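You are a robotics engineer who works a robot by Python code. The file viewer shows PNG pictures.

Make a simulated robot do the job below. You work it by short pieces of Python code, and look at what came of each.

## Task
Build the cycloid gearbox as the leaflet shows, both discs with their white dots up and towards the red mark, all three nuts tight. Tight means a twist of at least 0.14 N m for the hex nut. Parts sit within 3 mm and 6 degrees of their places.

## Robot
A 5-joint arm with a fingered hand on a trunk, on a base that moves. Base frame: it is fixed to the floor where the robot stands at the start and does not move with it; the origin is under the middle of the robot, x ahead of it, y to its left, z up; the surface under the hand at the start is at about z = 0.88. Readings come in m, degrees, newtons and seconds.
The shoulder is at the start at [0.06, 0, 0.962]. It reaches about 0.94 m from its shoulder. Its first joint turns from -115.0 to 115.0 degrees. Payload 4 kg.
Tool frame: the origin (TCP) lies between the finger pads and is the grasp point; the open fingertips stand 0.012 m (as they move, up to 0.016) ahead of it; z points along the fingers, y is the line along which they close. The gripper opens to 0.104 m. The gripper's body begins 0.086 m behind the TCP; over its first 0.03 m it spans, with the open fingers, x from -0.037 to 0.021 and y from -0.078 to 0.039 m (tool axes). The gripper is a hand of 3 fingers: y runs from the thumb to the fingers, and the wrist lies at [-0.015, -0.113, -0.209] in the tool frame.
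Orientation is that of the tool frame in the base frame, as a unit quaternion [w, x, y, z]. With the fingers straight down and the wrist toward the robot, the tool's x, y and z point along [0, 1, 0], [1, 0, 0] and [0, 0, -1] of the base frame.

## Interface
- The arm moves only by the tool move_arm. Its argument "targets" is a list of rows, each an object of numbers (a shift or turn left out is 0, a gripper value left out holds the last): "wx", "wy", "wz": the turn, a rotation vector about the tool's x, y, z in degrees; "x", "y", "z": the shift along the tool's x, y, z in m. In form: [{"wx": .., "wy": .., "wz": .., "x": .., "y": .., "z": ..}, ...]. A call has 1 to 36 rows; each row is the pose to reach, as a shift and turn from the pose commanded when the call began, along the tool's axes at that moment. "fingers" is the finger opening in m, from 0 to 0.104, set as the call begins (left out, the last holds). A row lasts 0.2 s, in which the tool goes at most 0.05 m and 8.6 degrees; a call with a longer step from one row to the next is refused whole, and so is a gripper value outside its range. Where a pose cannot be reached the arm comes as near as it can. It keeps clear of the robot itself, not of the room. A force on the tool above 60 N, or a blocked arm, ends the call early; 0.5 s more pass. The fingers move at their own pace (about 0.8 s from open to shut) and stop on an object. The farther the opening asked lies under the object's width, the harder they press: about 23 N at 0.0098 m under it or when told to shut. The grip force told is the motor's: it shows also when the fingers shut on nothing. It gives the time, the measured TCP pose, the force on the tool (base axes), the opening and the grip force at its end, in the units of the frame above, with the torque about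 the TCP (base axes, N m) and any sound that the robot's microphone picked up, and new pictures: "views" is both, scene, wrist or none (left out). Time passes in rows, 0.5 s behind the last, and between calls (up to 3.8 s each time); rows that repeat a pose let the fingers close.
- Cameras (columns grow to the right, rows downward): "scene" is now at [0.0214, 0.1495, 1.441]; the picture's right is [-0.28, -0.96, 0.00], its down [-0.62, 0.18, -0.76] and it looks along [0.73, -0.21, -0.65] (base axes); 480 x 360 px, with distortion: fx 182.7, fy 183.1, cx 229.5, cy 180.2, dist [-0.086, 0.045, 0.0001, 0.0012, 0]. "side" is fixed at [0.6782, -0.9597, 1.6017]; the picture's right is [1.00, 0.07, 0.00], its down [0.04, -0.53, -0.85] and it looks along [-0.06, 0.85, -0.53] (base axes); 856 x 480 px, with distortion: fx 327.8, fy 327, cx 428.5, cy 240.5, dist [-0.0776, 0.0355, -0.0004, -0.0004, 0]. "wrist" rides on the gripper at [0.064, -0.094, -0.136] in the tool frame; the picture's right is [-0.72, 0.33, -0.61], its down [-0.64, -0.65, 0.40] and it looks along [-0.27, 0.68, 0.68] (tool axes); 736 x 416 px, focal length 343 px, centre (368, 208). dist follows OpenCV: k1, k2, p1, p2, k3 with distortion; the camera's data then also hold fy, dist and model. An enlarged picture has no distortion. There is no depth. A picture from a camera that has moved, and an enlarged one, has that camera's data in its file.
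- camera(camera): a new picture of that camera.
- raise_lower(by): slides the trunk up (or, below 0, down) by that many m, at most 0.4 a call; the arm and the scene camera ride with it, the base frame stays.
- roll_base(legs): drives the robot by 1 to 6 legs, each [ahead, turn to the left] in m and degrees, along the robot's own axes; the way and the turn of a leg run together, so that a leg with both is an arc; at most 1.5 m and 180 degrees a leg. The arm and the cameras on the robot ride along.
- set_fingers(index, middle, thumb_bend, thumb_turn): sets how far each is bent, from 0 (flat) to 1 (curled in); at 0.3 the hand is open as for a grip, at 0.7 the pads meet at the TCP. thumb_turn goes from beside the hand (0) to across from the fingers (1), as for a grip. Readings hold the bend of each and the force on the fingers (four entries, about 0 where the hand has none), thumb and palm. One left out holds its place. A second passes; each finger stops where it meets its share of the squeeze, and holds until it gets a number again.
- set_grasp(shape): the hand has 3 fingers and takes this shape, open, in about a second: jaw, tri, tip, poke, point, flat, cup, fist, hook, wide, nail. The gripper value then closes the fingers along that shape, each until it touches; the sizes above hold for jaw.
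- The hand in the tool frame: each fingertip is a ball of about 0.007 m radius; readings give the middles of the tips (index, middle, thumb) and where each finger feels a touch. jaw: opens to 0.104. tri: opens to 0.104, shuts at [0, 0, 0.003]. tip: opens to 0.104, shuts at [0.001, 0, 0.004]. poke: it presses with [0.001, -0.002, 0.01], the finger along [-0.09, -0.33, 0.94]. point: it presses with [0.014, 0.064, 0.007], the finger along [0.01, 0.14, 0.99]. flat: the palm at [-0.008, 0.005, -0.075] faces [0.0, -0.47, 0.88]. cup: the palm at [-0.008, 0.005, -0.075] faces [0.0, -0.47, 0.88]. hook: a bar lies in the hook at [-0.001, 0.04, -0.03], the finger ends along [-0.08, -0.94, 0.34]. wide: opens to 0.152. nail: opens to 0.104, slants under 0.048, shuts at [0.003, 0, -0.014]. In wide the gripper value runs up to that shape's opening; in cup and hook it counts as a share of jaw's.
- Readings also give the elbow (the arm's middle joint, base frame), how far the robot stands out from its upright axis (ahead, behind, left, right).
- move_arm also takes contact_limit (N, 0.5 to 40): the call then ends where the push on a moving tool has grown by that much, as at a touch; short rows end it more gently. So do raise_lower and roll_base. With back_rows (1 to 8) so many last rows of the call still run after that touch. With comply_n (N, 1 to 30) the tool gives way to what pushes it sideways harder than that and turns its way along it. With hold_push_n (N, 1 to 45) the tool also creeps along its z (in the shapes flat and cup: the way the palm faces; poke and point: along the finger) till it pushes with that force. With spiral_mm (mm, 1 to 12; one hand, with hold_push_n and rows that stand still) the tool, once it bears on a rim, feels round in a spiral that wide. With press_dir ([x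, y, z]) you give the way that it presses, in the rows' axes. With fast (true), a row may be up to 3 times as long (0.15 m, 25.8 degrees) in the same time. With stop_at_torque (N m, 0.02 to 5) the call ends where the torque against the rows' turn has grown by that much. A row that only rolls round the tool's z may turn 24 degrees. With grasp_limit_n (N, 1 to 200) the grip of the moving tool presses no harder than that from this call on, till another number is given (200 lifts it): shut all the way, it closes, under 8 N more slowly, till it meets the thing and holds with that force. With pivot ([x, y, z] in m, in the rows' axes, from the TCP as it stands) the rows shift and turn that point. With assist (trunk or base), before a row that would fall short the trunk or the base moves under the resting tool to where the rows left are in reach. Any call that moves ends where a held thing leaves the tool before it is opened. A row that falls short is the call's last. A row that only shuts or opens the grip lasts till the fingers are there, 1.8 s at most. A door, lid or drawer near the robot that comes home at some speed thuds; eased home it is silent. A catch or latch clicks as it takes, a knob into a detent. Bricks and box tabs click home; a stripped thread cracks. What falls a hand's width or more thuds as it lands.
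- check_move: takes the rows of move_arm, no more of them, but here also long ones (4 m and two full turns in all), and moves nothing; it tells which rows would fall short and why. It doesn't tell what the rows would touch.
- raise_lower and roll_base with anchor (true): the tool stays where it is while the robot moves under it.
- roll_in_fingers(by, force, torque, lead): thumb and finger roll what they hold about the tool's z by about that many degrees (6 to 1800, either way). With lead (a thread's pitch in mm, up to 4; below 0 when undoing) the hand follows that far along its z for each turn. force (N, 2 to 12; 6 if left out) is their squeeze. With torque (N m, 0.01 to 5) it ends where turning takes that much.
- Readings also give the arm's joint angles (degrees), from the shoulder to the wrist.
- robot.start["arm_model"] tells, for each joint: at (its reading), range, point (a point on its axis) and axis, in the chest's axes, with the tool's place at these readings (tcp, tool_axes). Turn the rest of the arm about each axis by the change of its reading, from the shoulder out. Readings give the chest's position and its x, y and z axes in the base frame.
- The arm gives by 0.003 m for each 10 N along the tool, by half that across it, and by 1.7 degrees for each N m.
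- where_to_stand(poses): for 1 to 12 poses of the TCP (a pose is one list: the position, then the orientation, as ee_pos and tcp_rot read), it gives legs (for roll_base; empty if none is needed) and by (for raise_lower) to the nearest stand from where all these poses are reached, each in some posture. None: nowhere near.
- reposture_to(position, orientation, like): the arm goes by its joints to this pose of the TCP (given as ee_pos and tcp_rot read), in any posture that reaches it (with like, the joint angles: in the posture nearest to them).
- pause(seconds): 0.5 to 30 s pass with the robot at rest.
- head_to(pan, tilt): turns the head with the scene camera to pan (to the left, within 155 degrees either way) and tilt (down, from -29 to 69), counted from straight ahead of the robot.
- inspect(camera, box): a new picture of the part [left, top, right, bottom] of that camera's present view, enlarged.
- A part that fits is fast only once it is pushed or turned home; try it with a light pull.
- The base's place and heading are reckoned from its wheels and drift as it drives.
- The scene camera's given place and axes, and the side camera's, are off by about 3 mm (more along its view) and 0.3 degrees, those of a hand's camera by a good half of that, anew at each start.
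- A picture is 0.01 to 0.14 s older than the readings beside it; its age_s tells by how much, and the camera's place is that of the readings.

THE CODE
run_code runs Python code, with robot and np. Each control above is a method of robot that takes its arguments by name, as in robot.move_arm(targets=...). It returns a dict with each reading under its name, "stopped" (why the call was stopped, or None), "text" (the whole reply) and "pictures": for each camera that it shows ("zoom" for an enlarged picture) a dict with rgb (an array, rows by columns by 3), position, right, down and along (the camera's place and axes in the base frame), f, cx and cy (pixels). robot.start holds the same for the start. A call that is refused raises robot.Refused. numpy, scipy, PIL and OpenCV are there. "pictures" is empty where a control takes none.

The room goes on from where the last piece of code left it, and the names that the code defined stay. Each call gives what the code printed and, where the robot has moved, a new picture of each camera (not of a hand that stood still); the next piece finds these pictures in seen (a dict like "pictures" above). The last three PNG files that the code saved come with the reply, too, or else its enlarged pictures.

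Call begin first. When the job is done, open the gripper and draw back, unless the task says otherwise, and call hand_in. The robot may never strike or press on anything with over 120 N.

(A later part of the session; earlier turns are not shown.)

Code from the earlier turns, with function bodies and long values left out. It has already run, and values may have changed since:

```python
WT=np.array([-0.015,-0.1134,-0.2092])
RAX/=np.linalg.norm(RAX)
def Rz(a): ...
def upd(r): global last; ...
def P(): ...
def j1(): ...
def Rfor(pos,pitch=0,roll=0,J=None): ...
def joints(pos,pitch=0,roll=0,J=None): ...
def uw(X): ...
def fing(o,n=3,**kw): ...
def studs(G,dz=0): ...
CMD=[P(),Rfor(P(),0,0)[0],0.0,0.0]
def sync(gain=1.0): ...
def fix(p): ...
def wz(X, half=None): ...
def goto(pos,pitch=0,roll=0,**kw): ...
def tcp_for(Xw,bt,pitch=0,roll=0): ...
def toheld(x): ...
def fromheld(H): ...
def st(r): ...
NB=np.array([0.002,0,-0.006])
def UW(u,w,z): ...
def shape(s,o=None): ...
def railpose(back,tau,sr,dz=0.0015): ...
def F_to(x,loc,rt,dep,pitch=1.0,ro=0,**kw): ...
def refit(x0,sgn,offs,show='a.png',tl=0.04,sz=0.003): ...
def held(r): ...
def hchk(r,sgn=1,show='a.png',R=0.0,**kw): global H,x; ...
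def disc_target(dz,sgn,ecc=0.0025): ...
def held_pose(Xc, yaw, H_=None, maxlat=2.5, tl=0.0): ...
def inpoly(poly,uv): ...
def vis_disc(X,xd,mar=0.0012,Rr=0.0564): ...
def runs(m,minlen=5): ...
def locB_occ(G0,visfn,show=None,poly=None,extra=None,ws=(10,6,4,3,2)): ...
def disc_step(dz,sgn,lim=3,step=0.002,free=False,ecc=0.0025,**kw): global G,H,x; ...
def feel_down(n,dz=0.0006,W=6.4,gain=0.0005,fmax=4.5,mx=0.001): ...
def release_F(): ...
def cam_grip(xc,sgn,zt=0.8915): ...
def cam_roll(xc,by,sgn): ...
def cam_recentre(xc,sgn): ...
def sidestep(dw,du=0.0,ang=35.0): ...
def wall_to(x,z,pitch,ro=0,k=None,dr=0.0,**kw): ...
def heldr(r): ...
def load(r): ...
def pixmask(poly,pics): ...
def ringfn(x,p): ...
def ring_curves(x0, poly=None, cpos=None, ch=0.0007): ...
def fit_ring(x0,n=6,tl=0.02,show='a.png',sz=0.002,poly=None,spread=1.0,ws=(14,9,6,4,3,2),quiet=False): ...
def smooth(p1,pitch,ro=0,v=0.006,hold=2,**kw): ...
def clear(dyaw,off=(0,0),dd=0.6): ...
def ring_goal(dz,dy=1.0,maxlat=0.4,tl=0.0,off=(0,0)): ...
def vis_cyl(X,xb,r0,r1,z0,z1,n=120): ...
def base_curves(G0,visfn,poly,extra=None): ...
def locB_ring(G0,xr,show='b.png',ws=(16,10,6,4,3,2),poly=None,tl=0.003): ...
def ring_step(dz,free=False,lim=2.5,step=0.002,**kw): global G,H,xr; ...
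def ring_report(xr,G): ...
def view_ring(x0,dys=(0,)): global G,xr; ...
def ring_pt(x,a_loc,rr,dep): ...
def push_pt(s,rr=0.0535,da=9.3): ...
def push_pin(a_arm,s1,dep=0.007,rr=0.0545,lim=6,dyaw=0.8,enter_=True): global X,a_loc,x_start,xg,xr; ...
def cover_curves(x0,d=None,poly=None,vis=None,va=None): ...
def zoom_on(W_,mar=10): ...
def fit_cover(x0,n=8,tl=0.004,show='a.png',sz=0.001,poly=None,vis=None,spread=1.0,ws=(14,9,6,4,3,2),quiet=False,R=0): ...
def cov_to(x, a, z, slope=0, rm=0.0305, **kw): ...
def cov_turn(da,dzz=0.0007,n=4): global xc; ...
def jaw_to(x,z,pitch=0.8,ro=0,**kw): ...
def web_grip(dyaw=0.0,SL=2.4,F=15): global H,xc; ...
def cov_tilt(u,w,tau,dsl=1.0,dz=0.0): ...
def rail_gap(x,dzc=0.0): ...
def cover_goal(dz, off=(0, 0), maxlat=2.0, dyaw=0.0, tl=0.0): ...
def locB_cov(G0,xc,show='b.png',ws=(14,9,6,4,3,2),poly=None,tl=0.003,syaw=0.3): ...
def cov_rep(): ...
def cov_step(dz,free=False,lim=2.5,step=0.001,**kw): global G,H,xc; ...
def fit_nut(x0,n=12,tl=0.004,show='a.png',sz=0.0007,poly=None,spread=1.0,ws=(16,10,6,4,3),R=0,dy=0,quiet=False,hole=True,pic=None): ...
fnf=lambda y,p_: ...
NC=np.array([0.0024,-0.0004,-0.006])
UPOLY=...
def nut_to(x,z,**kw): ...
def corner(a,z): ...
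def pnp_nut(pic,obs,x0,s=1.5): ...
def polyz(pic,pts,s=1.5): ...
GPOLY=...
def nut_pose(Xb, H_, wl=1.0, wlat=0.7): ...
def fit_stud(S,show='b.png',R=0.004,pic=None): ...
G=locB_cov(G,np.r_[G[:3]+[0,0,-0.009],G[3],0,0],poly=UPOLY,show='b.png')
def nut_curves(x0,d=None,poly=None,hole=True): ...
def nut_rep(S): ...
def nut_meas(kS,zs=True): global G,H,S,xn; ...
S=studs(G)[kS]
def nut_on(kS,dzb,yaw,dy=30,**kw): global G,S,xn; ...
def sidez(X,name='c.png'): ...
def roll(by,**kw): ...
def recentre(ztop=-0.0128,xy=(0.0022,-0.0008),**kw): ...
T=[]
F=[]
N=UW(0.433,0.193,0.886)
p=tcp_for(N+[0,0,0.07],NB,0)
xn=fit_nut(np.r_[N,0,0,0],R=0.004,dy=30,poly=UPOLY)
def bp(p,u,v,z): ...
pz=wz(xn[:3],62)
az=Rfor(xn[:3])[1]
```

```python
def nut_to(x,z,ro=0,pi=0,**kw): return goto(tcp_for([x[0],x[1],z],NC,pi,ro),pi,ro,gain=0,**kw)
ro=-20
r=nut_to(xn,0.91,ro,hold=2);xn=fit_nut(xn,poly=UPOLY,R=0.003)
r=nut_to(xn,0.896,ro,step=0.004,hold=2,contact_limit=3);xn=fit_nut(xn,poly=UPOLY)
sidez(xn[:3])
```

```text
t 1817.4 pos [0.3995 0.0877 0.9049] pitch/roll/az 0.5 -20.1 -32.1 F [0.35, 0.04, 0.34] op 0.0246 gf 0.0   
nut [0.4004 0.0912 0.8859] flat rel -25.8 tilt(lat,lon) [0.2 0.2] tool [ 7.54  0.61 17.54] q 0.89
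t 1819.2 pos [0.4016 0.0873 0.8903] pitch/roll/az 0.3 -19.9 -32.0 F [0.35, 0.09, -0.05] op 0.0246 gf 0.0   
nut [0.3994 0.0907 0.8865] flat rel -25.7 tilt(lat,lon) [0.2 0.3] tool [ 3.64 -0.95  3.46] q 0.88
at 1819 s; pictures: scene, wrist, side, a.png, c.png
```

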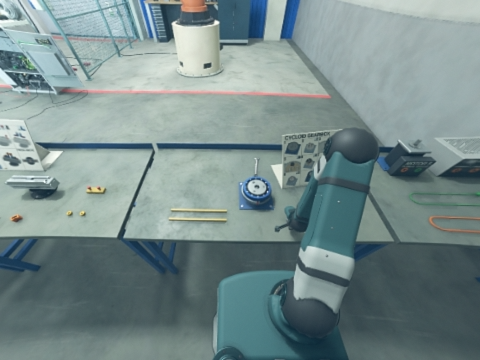

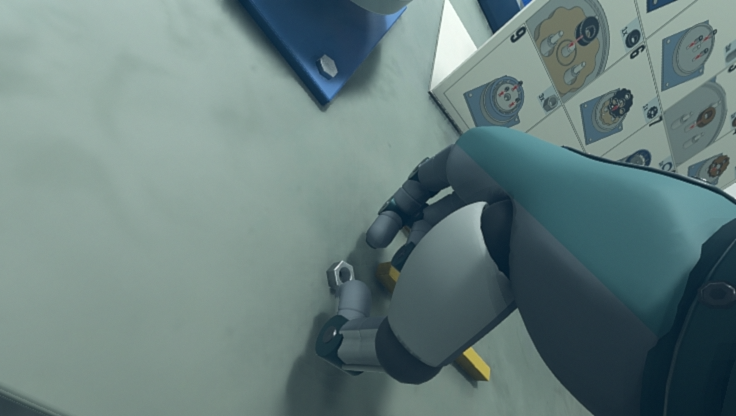

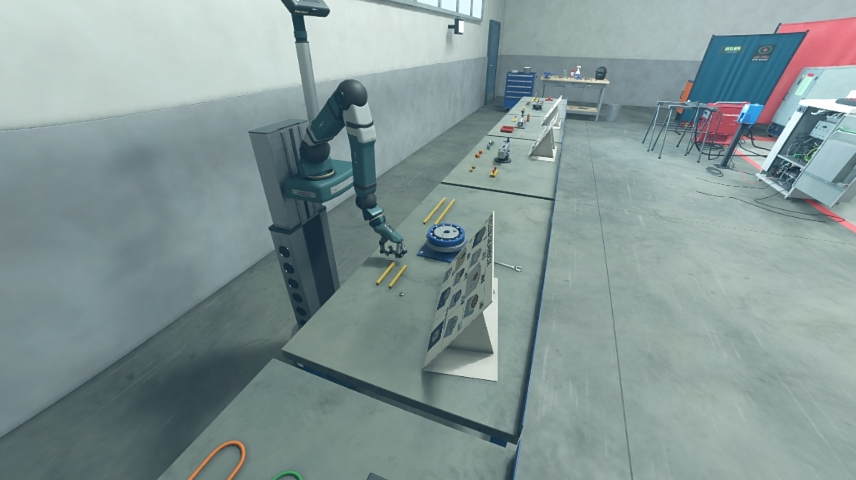

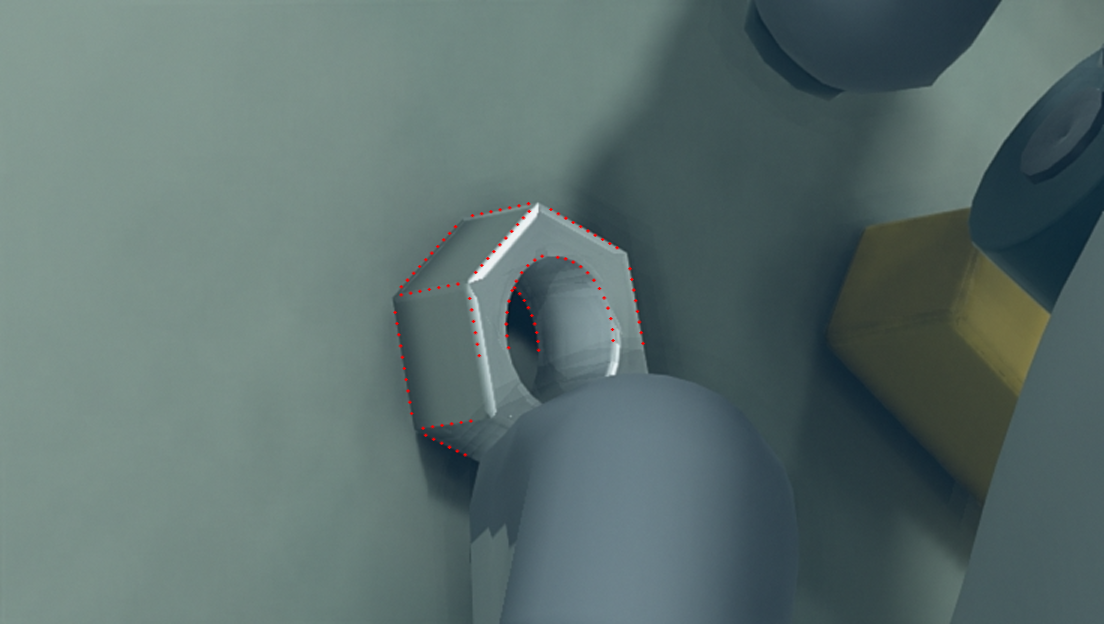

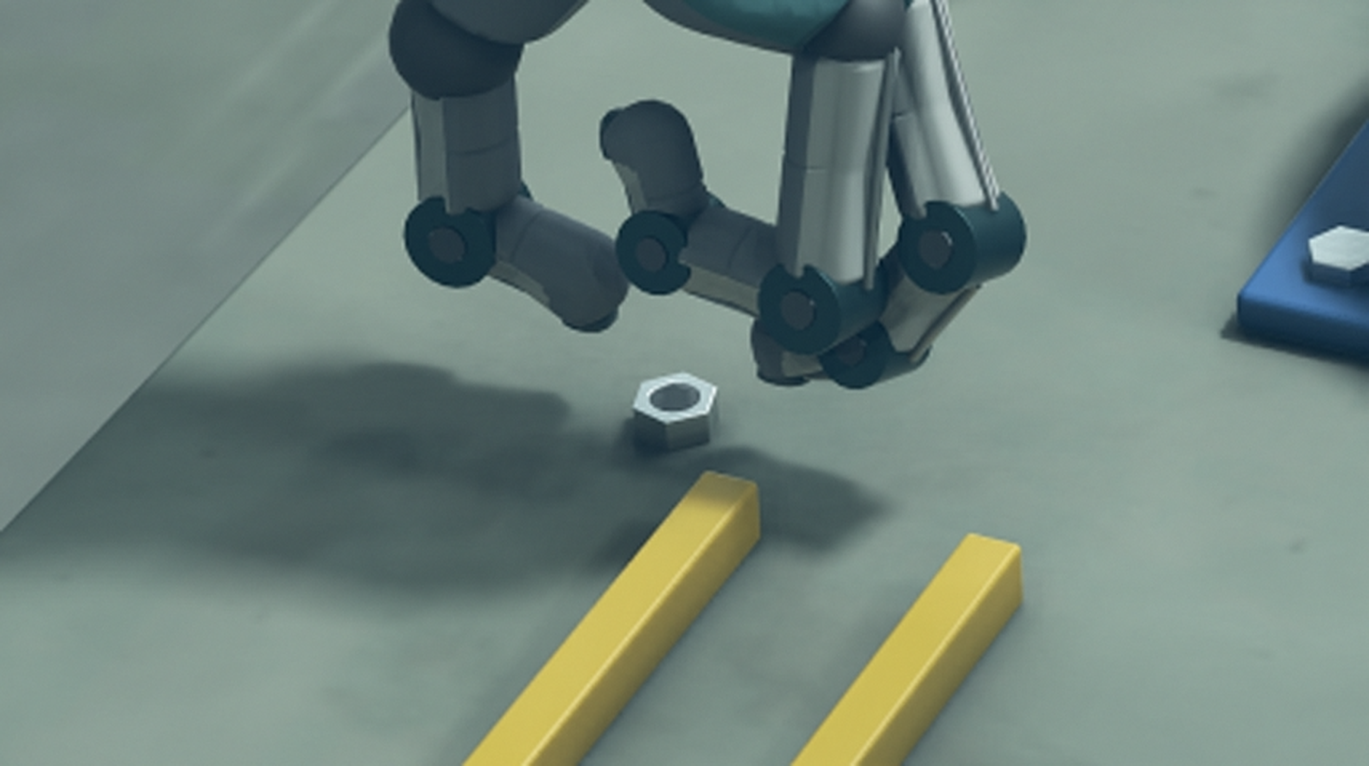

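```python
NC2=np.array([0.0024,-0.0004,-0.012])
def nut_to(x,z,ro=0,pi=0,**kw): return goto(tcp_for([x[0],x[1],z+0.006],NC2,pi,ro),pi,ro,gain=0,**kw)
r=nut_to(xn,0.8845,ro,step=0.002,hold=2,contact_limit=2.5);st(r);xn=fit_nut(xn,poly=UPOLY)
r=nut_to(xn,0.875,ro,step=0.0008,contact_limit=2.5);st(r);xn=fit_nut(xn,poly=UPOLY)
sidez(xn[:3])
```

```text
t 1821.0 pos [0.3977 0.0859 0.8798] pitch/roll/az 0.5 -20.3 -32.5 F [-0.13, 0.01, -0.1] op 0.0246 gf 0.0   
   F [-0.13, 0.01, -0.1] T [-0.02, 0.0, -0.02] z 0.8798 op 0.0246 gf 0.0 ff [0.0, 0.1, 0.1, 0.1, 0.0, 0.0] 
   tips [[0.0021, 0.0199, -0.0134], [-0.0093, -0.0027, -0.0471], [0.0026, -0.0195, -0.0149]] 
   touch None
nut [0.3998 0.0916 0.886 ] flat rel -26.5 tilt(lat,lon) [0.3 0.4] tool [ 4.29 -0.08 -7.8 ] q 0.87
t 1823.3 pos [0.3999 0.0883 0.875 ] pitch/roll/az 0.6 -19.8 -32.0 F [-0.3, -0.1, 2.2] op 0.0239 gf 0.1 STOP: stopped in row 9: the force on the tool changed by as much as was asked; the commanded pose now lies on the row's line, as far along as the tool got 
   F [-0.3, -0.1, 2.2] T [0.04, -0.03, 0.0] z 0.875 op 0.0239 gf 0.1 ff [2.2, 0.0, 0.0, 0.1, 0.0, 0.1] 
   tips [[0.0022, 0.0185, -0.0138], [-0.0093, -0.0027, -0.0471], [0.0026, -0.0195, -0.0149]] 
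   touch [[0.0059, 0.0144, -0.0069], None, None]
nut [0.3992 0.0908 0.8863] flat rel -26.5 tilt(lat,lon) [0.3 0.4] tool [  1.84  -0.71 -12.15] q 0.83
at 1823 s; pictures: scene, wrist, side, a.png, c.png
```

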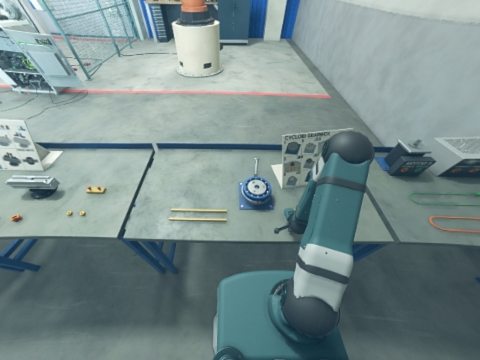

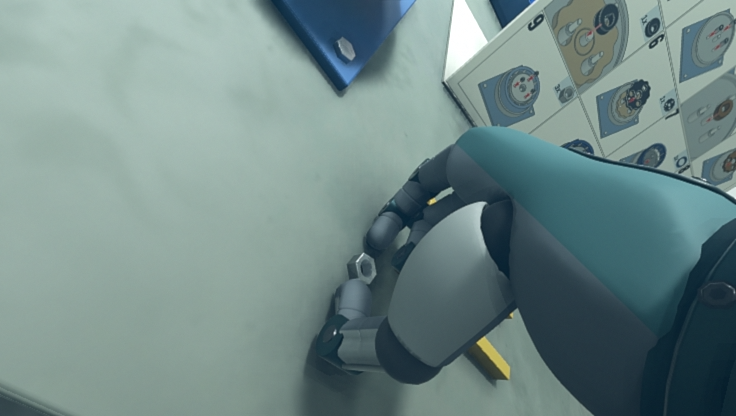

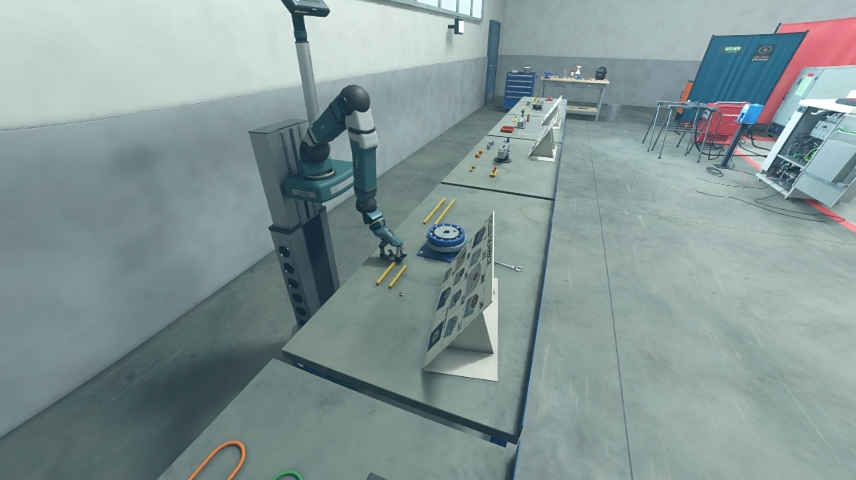

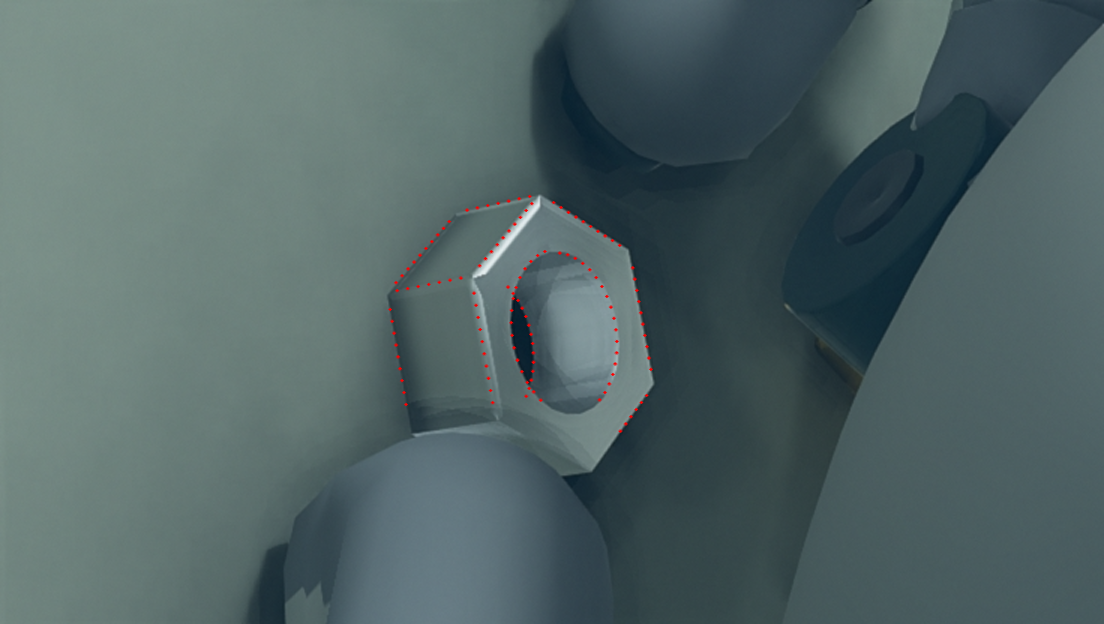

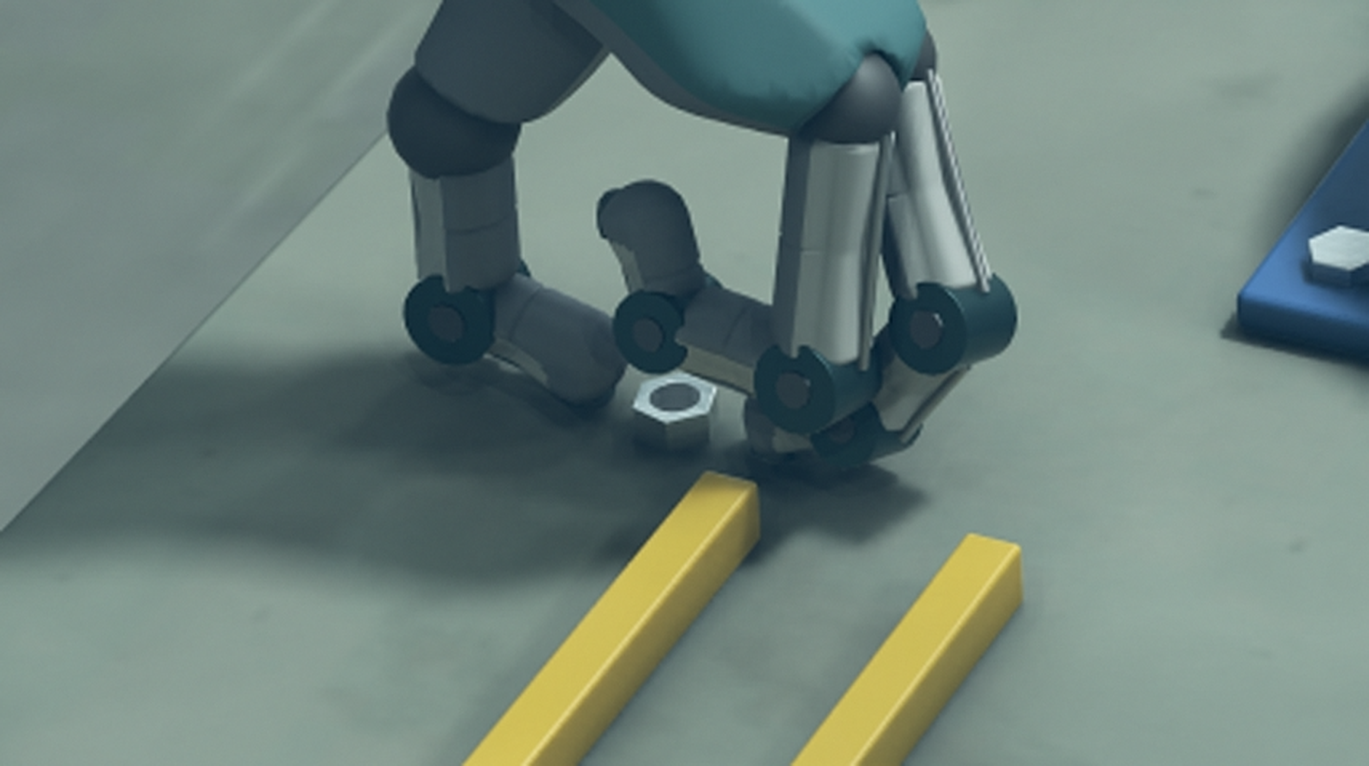

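```python
r=fing(0.0,8,grasp_limit_n=5,hold_push_n=3);sync();st(r)
print(CMD[2:])
r=goto(CMD[0]+[0,0,0.005],0,ro,step=0.002,hold=2,gain=0);st(r)
xn=fit_nut(np.r_[CMD[0]+CMD[1]@[0.003,-0.0015,-0.0115],xn[3]-10,0,0],poly=GPOLY,tl=0.15,n=16,sz=0.0015,dy=20)
sidez(xn[:3])
```

```text
F [-0.48, -0.2, 3.56] T [-0.03, -0.02, -0.02] z 0.8755 op 0.0087 gf 4.3 ff [4.9, 0.1, 0.0, 0.0, 4.6, 0.0] 
   tips [[0.0042, 0.0115, -0.0127], [-0.0087, -0.0034, -0.057], [0.0023, -0.0135, -0.0155]] 
   touch [[0.0009, 0.0056, -0.0079], None, [0.0036, -0.0076, -0.0105]]
[np.float64(0.5587596692841146), np.float64(-20.022363099389988)]
t 1827.9 pos [0.3987 0.0882 0.8808] pitch/roll/az -0.0 -20.1 -32.1 F [-0.09, -0.2, -0.16] op 0.0001 gf 1.3 STOP: stopped in row 5: the held thing left the tool; the commanded pose is now the measured one 
   F [-0.09, -0.2, -0.16] T [0.04, -0.01, 0.0] z 0.8808 op 0.0001 gf 1.3 ff [3.9, 0.1, 0.1, 0.0, 0.0, 0.0] 
   tips [[0.0044, 0.0037, -0.0135], [-0.009, -0.0036, -0.0473], [0.0033, -0.0084, -0.0146]] 
   touch [[0.0062, 0.0009, -0.0096], None, None]
nut [0.3984 0.0943 0.8909] flat rel 10.2 tilt(lat,lon) [-0.4  7.1] tool [  3.54  -2.26 -10.99] q 0.48
at 1828 s; pictures: scene, wrist, side, a.png, c.png
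```

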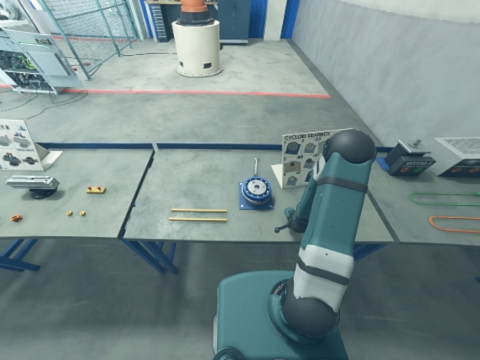

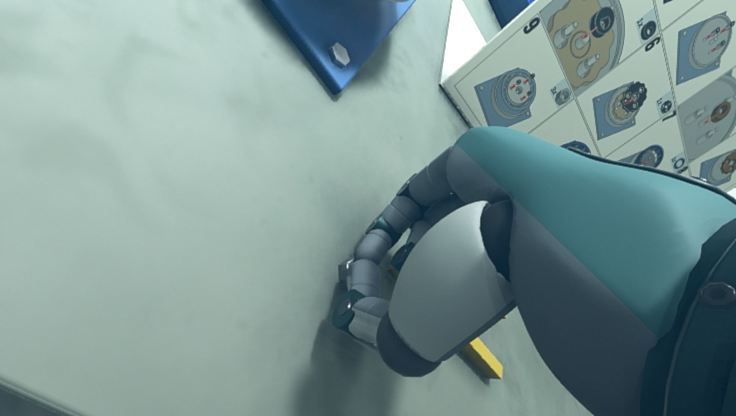

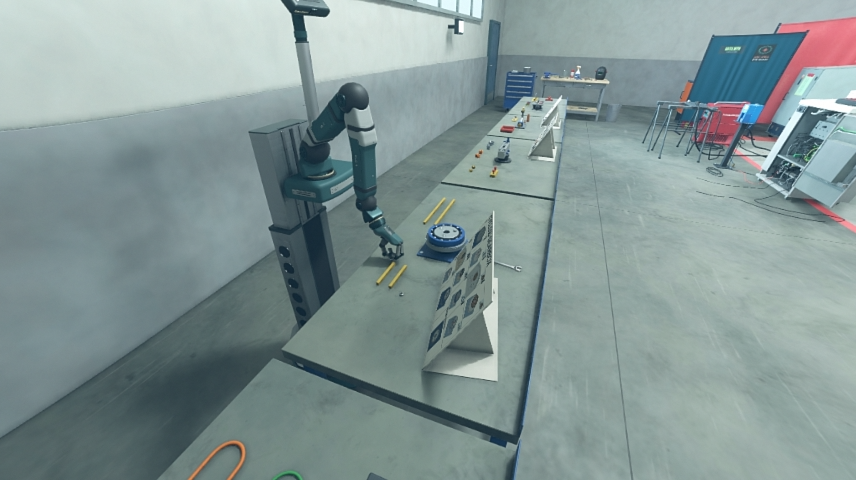

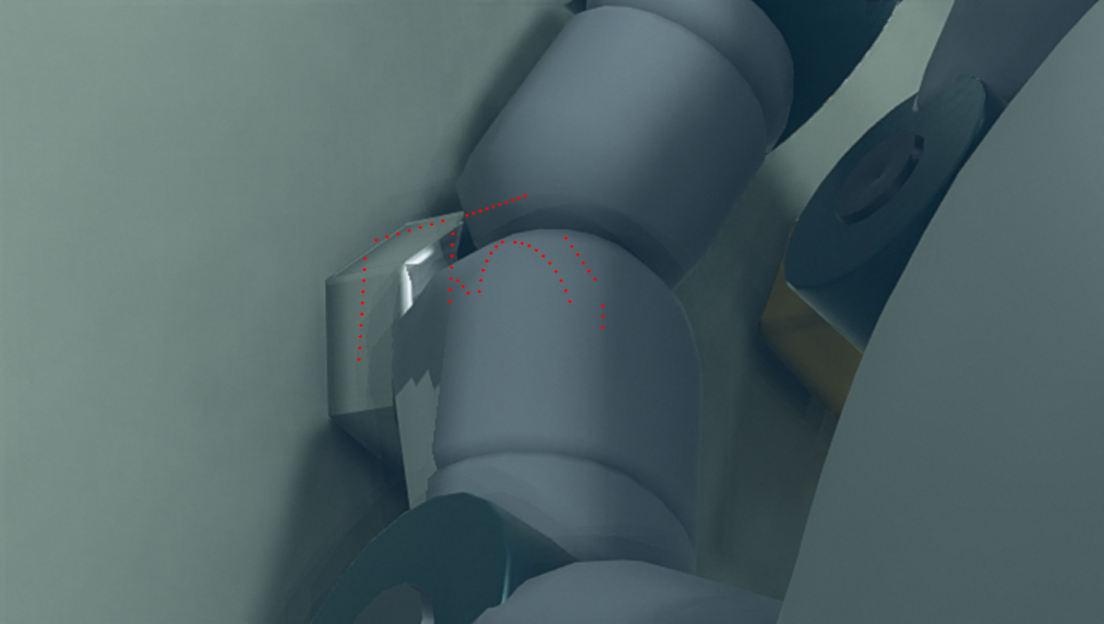

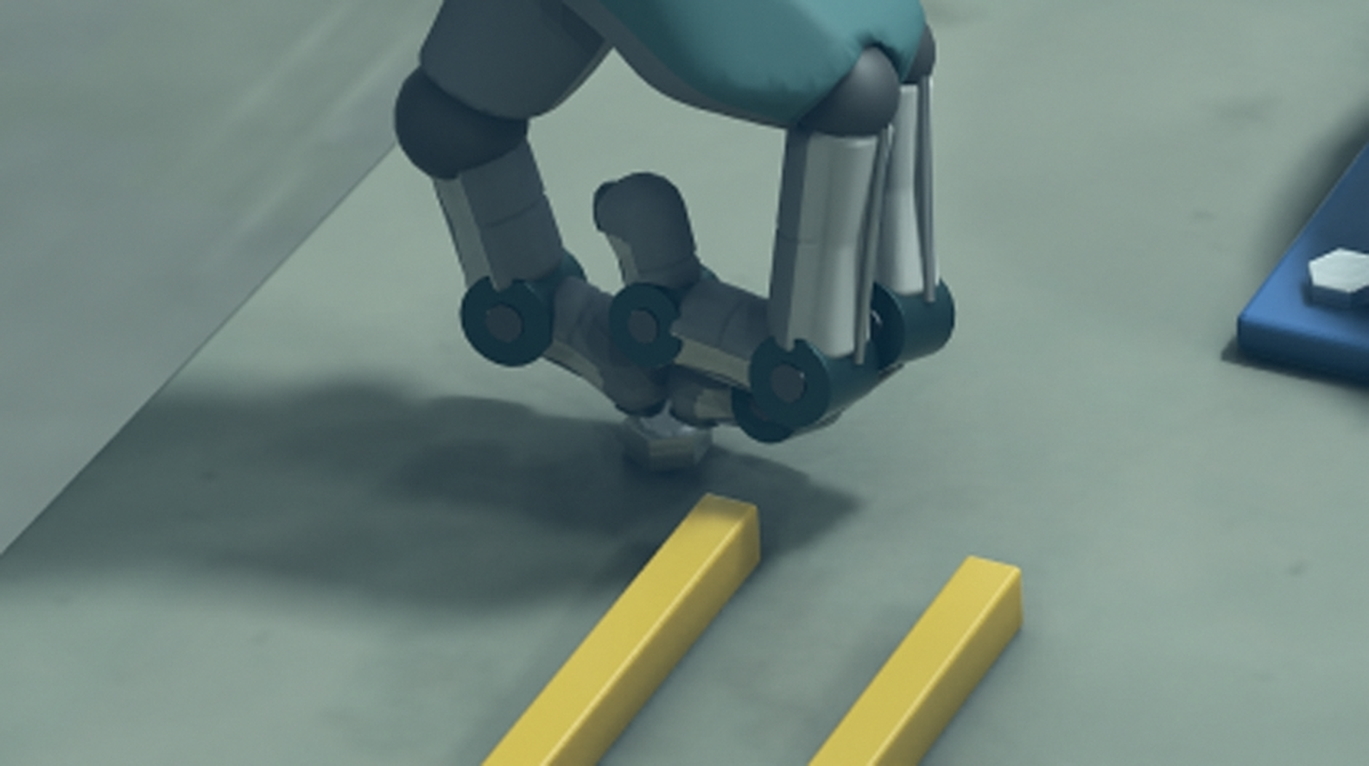

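```python
r=goto(CMD[0]+[0,0,0.004],0,ro,step=0.002,gain=0)
fing(0.024,5,grasp_limit_n=200)
xn=fit_nut(np.r_[0.3992,0.0908,0.8863,xn[3],0,0],poly=UPOLY,R=0.004,dy=30)
r=nut_to(xn,0.8845,ro,step=0.002,hold=2,contact_limit=2.5);xn=fit_nut(xn,poly=UPOLY)
r=nut_to(xn,0.875,ro,step=0.0008,contact_limit=2.0);st(r)
r=fing(0.0,8,grasp_limit_n=3,hold_push_n=2);sync();st(r)
az=Rfor(xn[:3])[1];d=Rz(az)@np.array([-0.006,0.012,0])
r=goto(CMD[0]+d,0,ro,step=0.002,hold=1,hold_push_n=2);st(r)
r=fing(0.024,4,grasp_limit_n=200);sync()
r=goto(CMD[0]+[0,0,0.015],0,ro,step=0.004,gain=0)
xn[:3]+=d
r=nut_to(xn,0.90,0,hold=2)
xn=fit_nut(xn,poly=UPOLY,R=0.004,dy=30)
sidez(xn[:3])
```

```text
t 1828.8 pos [0.3984 0.0876 0.8852] pitch/roll/az 0.0 -20.2 -32.3 F [-0.2, 0.2, -0.3] op 0.0001 gf 4.8   
nut [0.3986 0.0921 0.8864] flat rel 21.7 tilt(lat,lon) [ 0.  -0.1] tool [ 3.36 -1.23 -2.29] q 0.81
t 1831.8 pos [0.3956 0.0867 0.8787] pitch/roll/az -0.0 -20.5 -32.6 F [0.25, -0.06, -0.13] op 0.0243 gf 0.1   
nut [0.3995 0.0927 0.8869] flat rel 22.5 tilt(lat,lon) [ 0.  -0.1] tool [ 3.88  0.44 -8.63] q 0.79
t 1833.9 pos [0.398  0.088  0.8756] pitch/roll/az 0.1 -20.2 -32.2 F [0.1, 1.2, 2.8] op 0.0233 gf 0.0 STOP: stopped in row 8: the force on the tool changed by as much as was asked; the commanded pose now lies on the row's line, as far along as the tool got 
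   F [0.1, 1.2, 2.8] T [0.01, -0.05, 0.0] z 0.8756 op 0.0233 gf 0.0 ff [3.4, 0.0, 0.0, 0.0, 0.0, 0.1] 
   tips [[0.0016, 0.0185, -0.014], [-0.0084, -0.0038, -0.0469], [0.0033, -0.0196, -0.0155]] 
   touch [[0.0059, 0.0148, -0.0062], None, None]
   F [-0.46, -0.49, 2.34] T [-0.01, 0.01, 0.01] z 0.877 op 0.008 gf 2.8 ff [3.5, 0.1, 0.0, 0.0, 3.7, 0.1] 
   tips [[0.0037, 0.0096, -0.0123], [-0.0072, -0.0046, -0.0525], [0.0021, -0.0138, -0.0151]] 
   touch [[-0.0011, 0.0049, -0.0094], None, [0.0025, -0.0077, -0.0107]]
t 1838.3 pos [0.3996 0.1016 0.8743] pitch/roll/az 0.1 -19.3 -30.3 F [-0.7, -0.6, 3.6] op 0.008 gf 2.9   
   F [-0.7, -0.6, 3.6] T [-0.01, 0.0, 0.01] z 0.8743 op 0.008 gf 2.9 ff [4.6, 0.1, 0.0, 0.1, 5.1, 0.1] 
   tips [[0.0037, 0.0096, -0.0123], [-0.0072, -0.0046, -0.0525], [0.0021, -0.0138, -0.0151]] 
   touch [[0.001, 0.0043, -0.0097], None, [0.0019, -0.0078, -0.0113]]
t 1841.4 pos [0.3988 0.1014 0.8892] pitch/roll/az -0.3 -20.4 -30.4 F [0.3, 0.6, 0.7] op 0.024 gf 0.1   
t 1842.6 pos [0.4003 0.1044 0.8957] pitch/roll/az -0.2 -0.2 -31.8 F [0.34, 0.12, 0.37] op 0.024 gf 0.0   
nut [0.4006 0.1058 0.8864] flat rel 17.0 tilt(lat,lon) [ 0.  -0.2] tool [ 1.96 -0.8   7.62] q 0.91
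at 1843 s; pictures: scene, wrist, side, a.png, c.png
```

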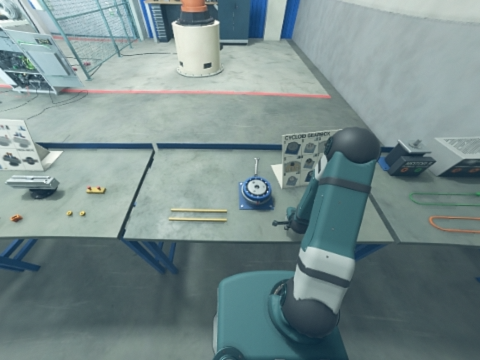

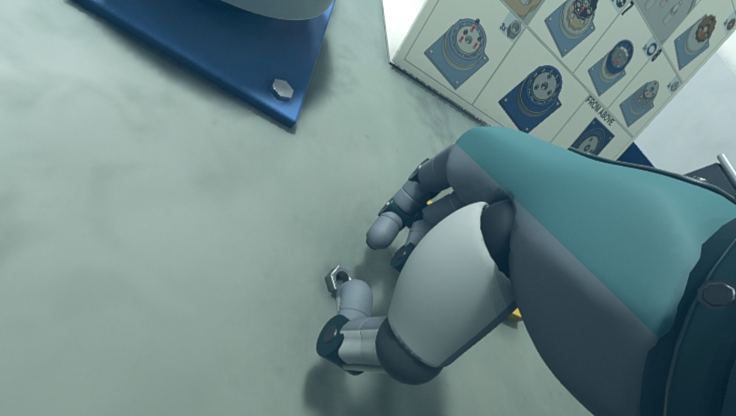

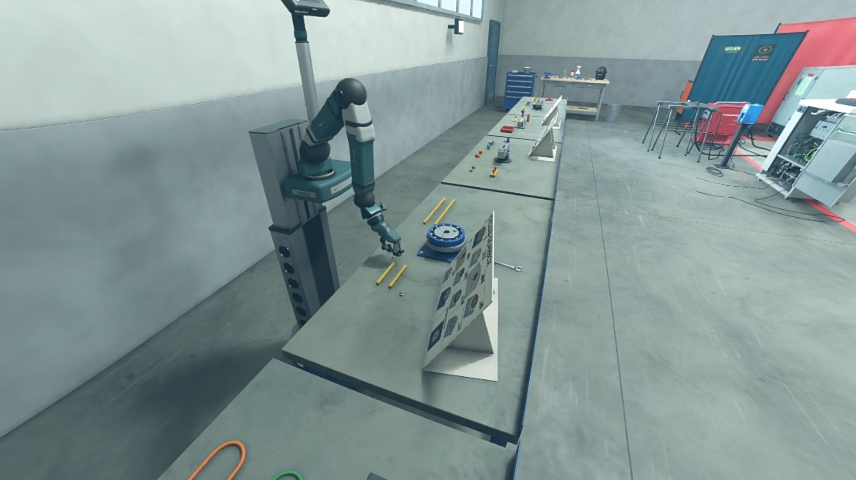

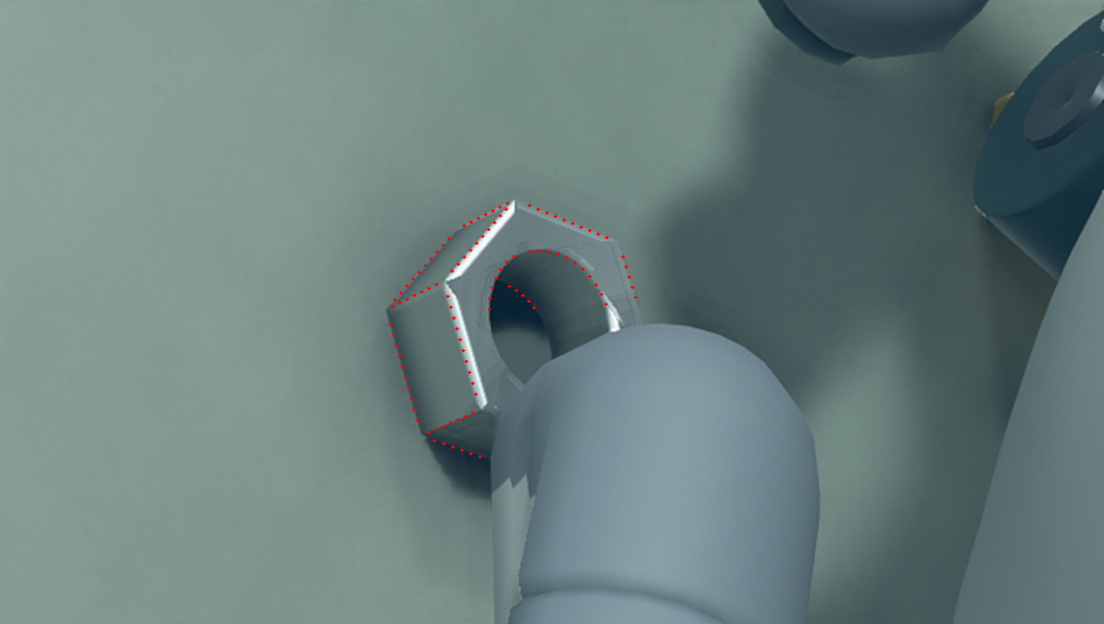

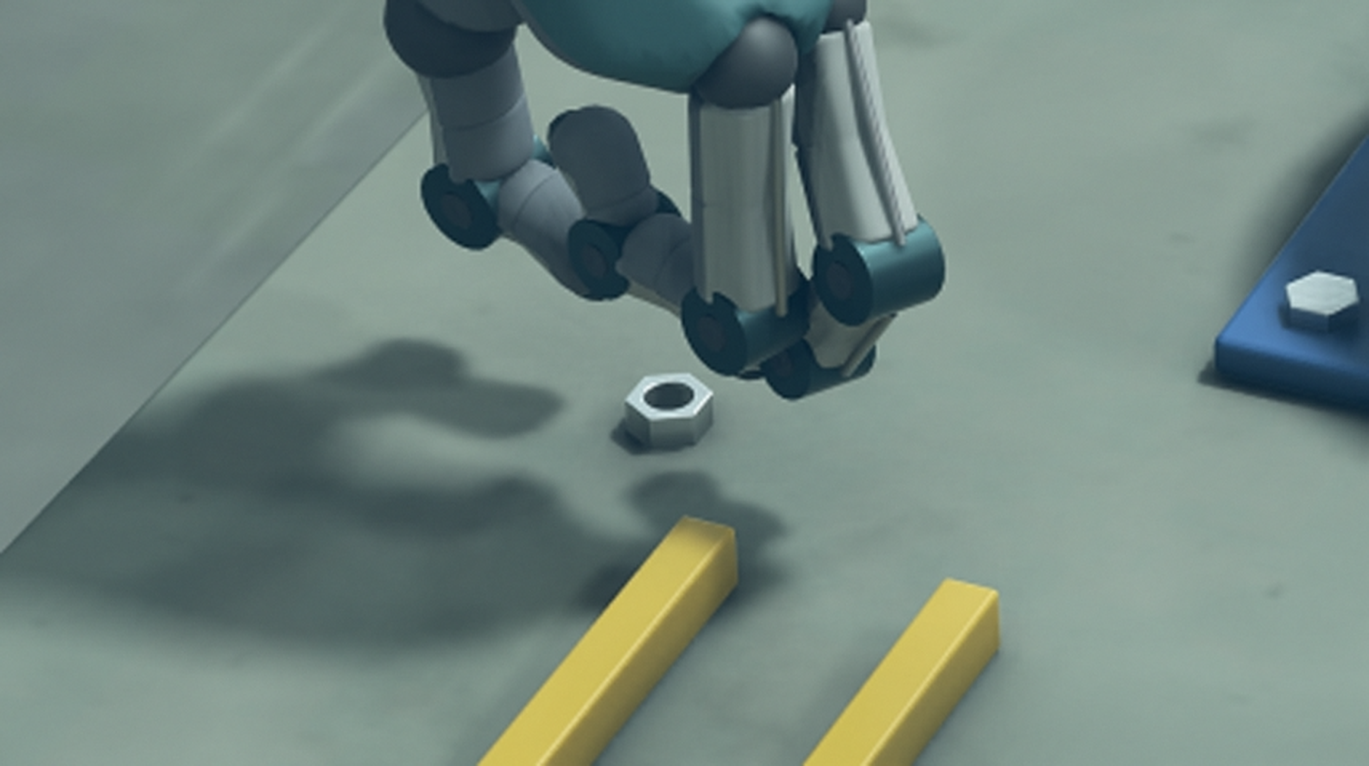

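```python
ro=0
r=nut_to(xn,0.8845,0,1,step=0.002,hold=2,contact_limit=2.5);xn=fit_nut(xn,poly=UPOLY)
r=nut_to(xn,0.875,0,1,step=0.0008,contact_limit=2.5);st(r);xn=fit_nut(xn,poly=UPOLY)
r=fing(0.0,8,grasp_limit_n=5,hold_push_n=4);sync();st(r)
xn=fit_nut(np.r_[xn[:3],xn[3]-8,0,0],poly=GPOLY,tl=0.02,n=16,sz=0.001,dy=10)
sidez(xn[:3])
```

```text
t 1844.8 pos [0.3983 0.1039 0.8794] pitch/roll/az 0.6 -0.3 -32.1 F [0.03, 0.1, -0.29] op 0.024 gf 0.1   
nut [0.4011 0.1053 0.8855] flat rel 17.2 tilt(lat,lon) [ 0.1 -0.3] tool [ 2.26  0.24 -7.02] q 0.83
t 1847.3 pos [0.3991 0.1043 0.8727] pitch/roll/az 0.7 -0.2 -32.0 F [-1.4, -0.2, 1.1] op 0.0239 gf 0.1 STOP: stopped in row 10: the force on the tool changed by as much as was asked; the commanded pose now lies on the row's line, as far along as the tool got 
   F [-1.4, -0.2, 1.1] T [-0.02, -0.02, -0.01] z 0.8727 op 0.0239 gf 0.1 ff [1.7, 0.1, 0.0, 0.1, 0.1, 0.0] 
   tips [[0.0018, 0.0195, -0.0148], [-0.0094, -0.004, -0.0468], [0.0022, -0.0203, -0.0149]] 
   touch [[0.0065, 0.0144, -0.0076], None, None]
nut [0.4009 0.1052 0.8858] flat rel 17.4 tilt(lat,lon) [ 0.2 -0.4] tool [  2.12  -0.25 -13.01] q 0.85
   F [-0.56, -0.28, 3.85] T [0.03, -0.06, -0.03] z 0.8722 op 0.0101 gf 5.0 ff [7.1, 0.0, 0.1, 0.0, 4.8, 0.0] 
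   tips [[0.0037, 0.0108, -0.0143], [-0.0093, -0.0032, -0.0551], [0.0041, -0.0125, -0.0157]] 
   touch [[0.0039, 0.0084, -0.0091], None, [0.0046, -0.0081, -0.0144]]
nut [0.4011 0.1065 0.8854] flat rel 9.0 tilt(lat,lon) [0.9 0.8] tool [  2.98   0.2  -13.19] q 0.93
at 1850 s; pictures: scene, wrist, side, a.png, c.png
```

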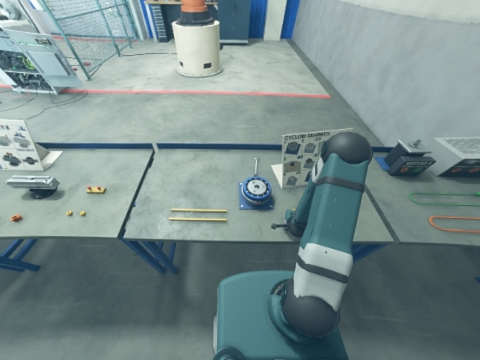

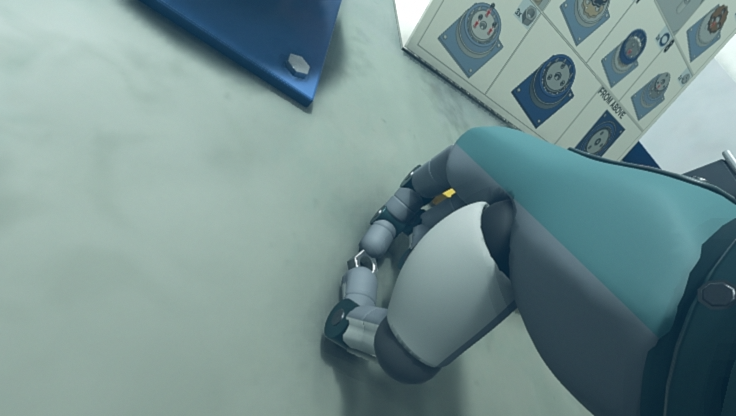

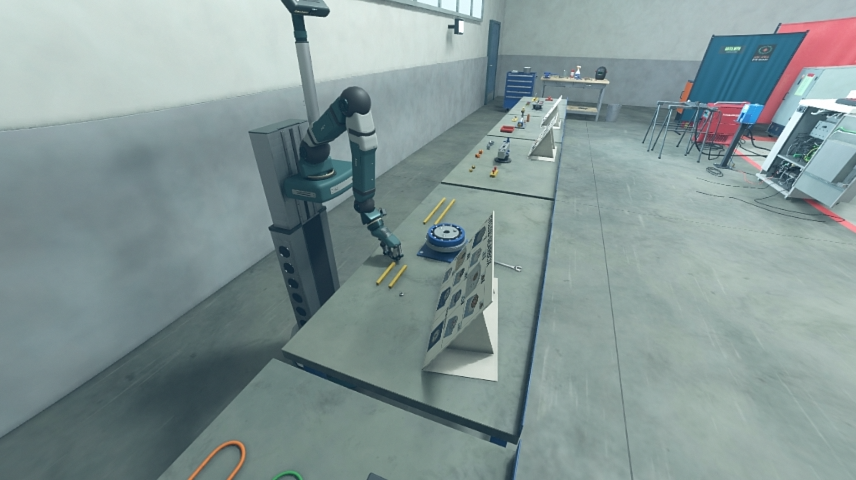

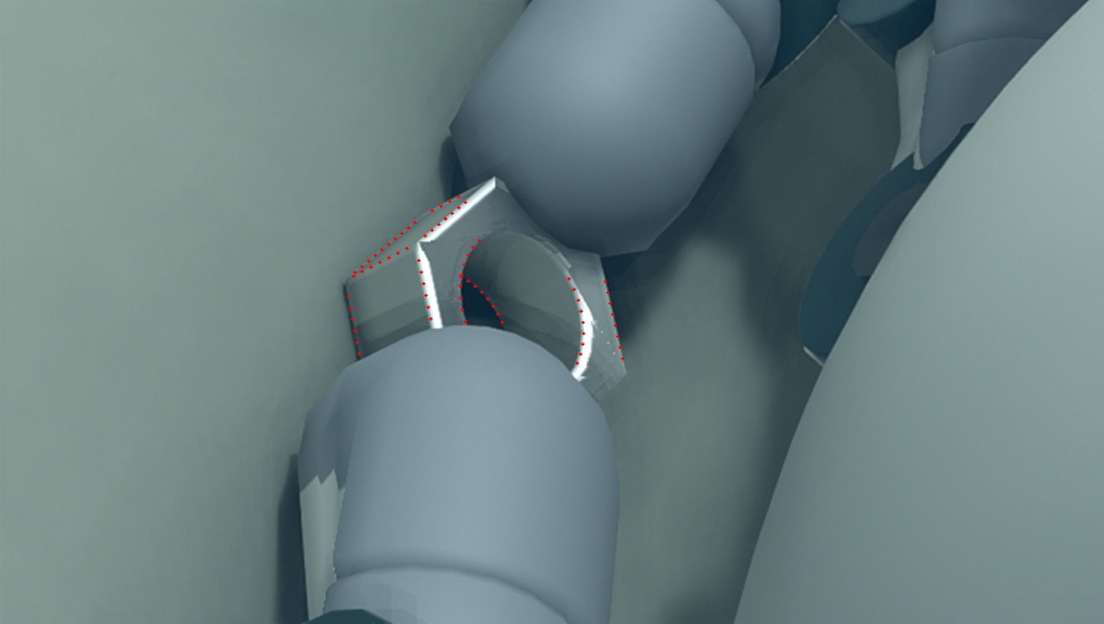

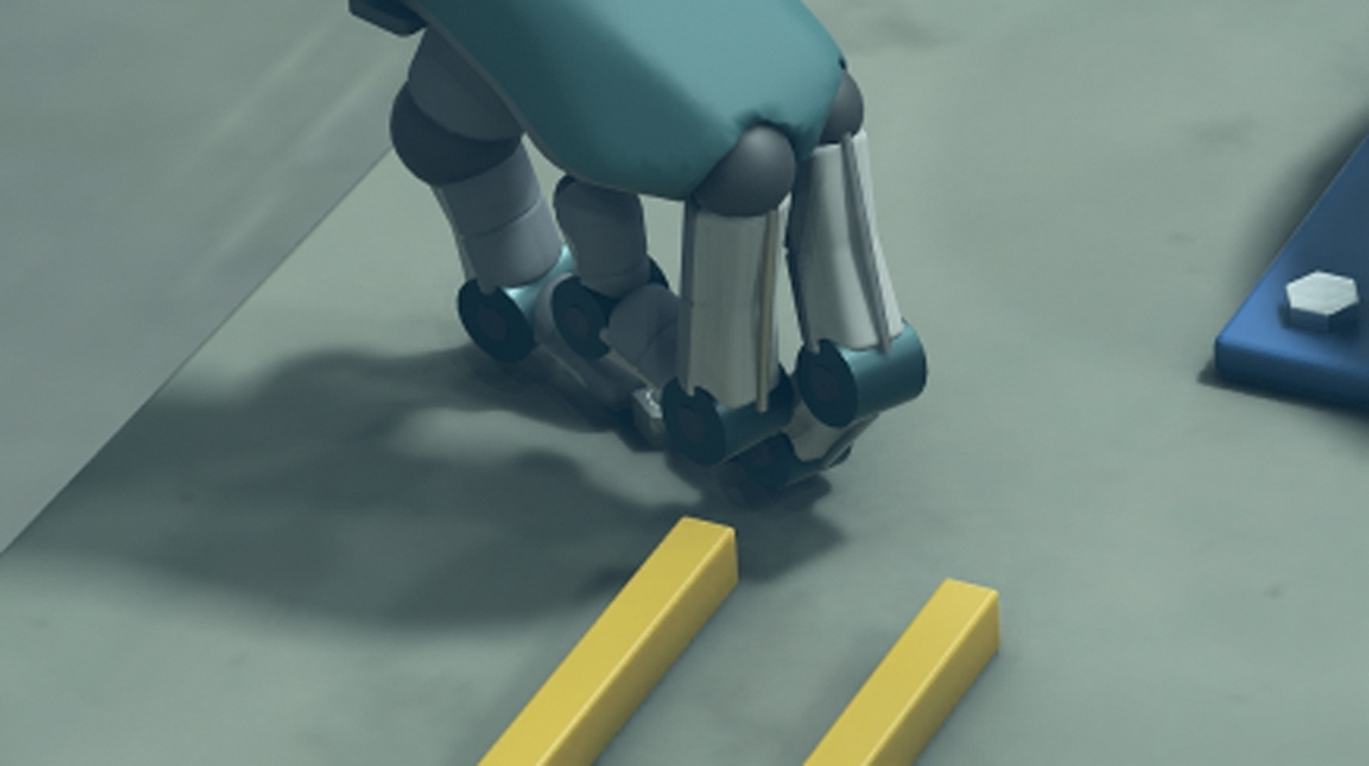

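```python
H=toheld(xn)
r=goto(CMD[0]+[0,0,0.006],CMD[2],0,step=0.002,hold=2,gain=0);st(r)
r=upd(robot.pause(seconds=2));st(r)
xn=fit_nut(fromheld(H),poly=GPOLY,tl=0.15,n=20,sz=0.0015);H=toheld(xn)
sidez(xn[:3])
```

```text
t 1851.3 pos [0.3994 0.1006 0.8776] pitch/roll/az 0.5 -0.7 -32.4 F [0.05, 0.45, 0.16] op 0.0086 gf 5.3   
   F [0.05, 0.45, 0.16] T [0.02, 0.0, 0.05] z 0.8776 op 0.0086 gf 5.3 ff [4.6, 0.0, 0.1, 0.1, 4.6, 0.0] 
   tips [[0.0032, 0.0112, -0.0128], [-0.0079, -0.0034, -0.0567], [0.0041, -0.0125, -0.0157]] 
   touch [[0.0012, 0.0057, -0.0102], None, [0.0033, -0.0072, -0.0126]]
   F [0.01, -0.05, -0.22] T [-0.01, 0.02, -0.02] z 0.8776 op 0.0085 gf 4.9 ff [4.7, 0.0, 0.0, 0.1, 4.5, 0.1] 
   tips [[0.0032, 0.0112, -0.0128], [-0.0079, -0.0034, -0.0567], [0.0041, -0.0125, -0.0157]] 
   touch [[0.0007, 0.0059, -0.0102], None, [0.0046, -0.0083, -0.013]]
nut [0.4005 0.1066 0.8911] flat rel 5.9 tilt(lat,lon) [1.9 3. ] tool [  2.84  -0.35 -12.94] q 0.96
at 1853 s; pictures: scene, wrist, side, a.png, c.png
```

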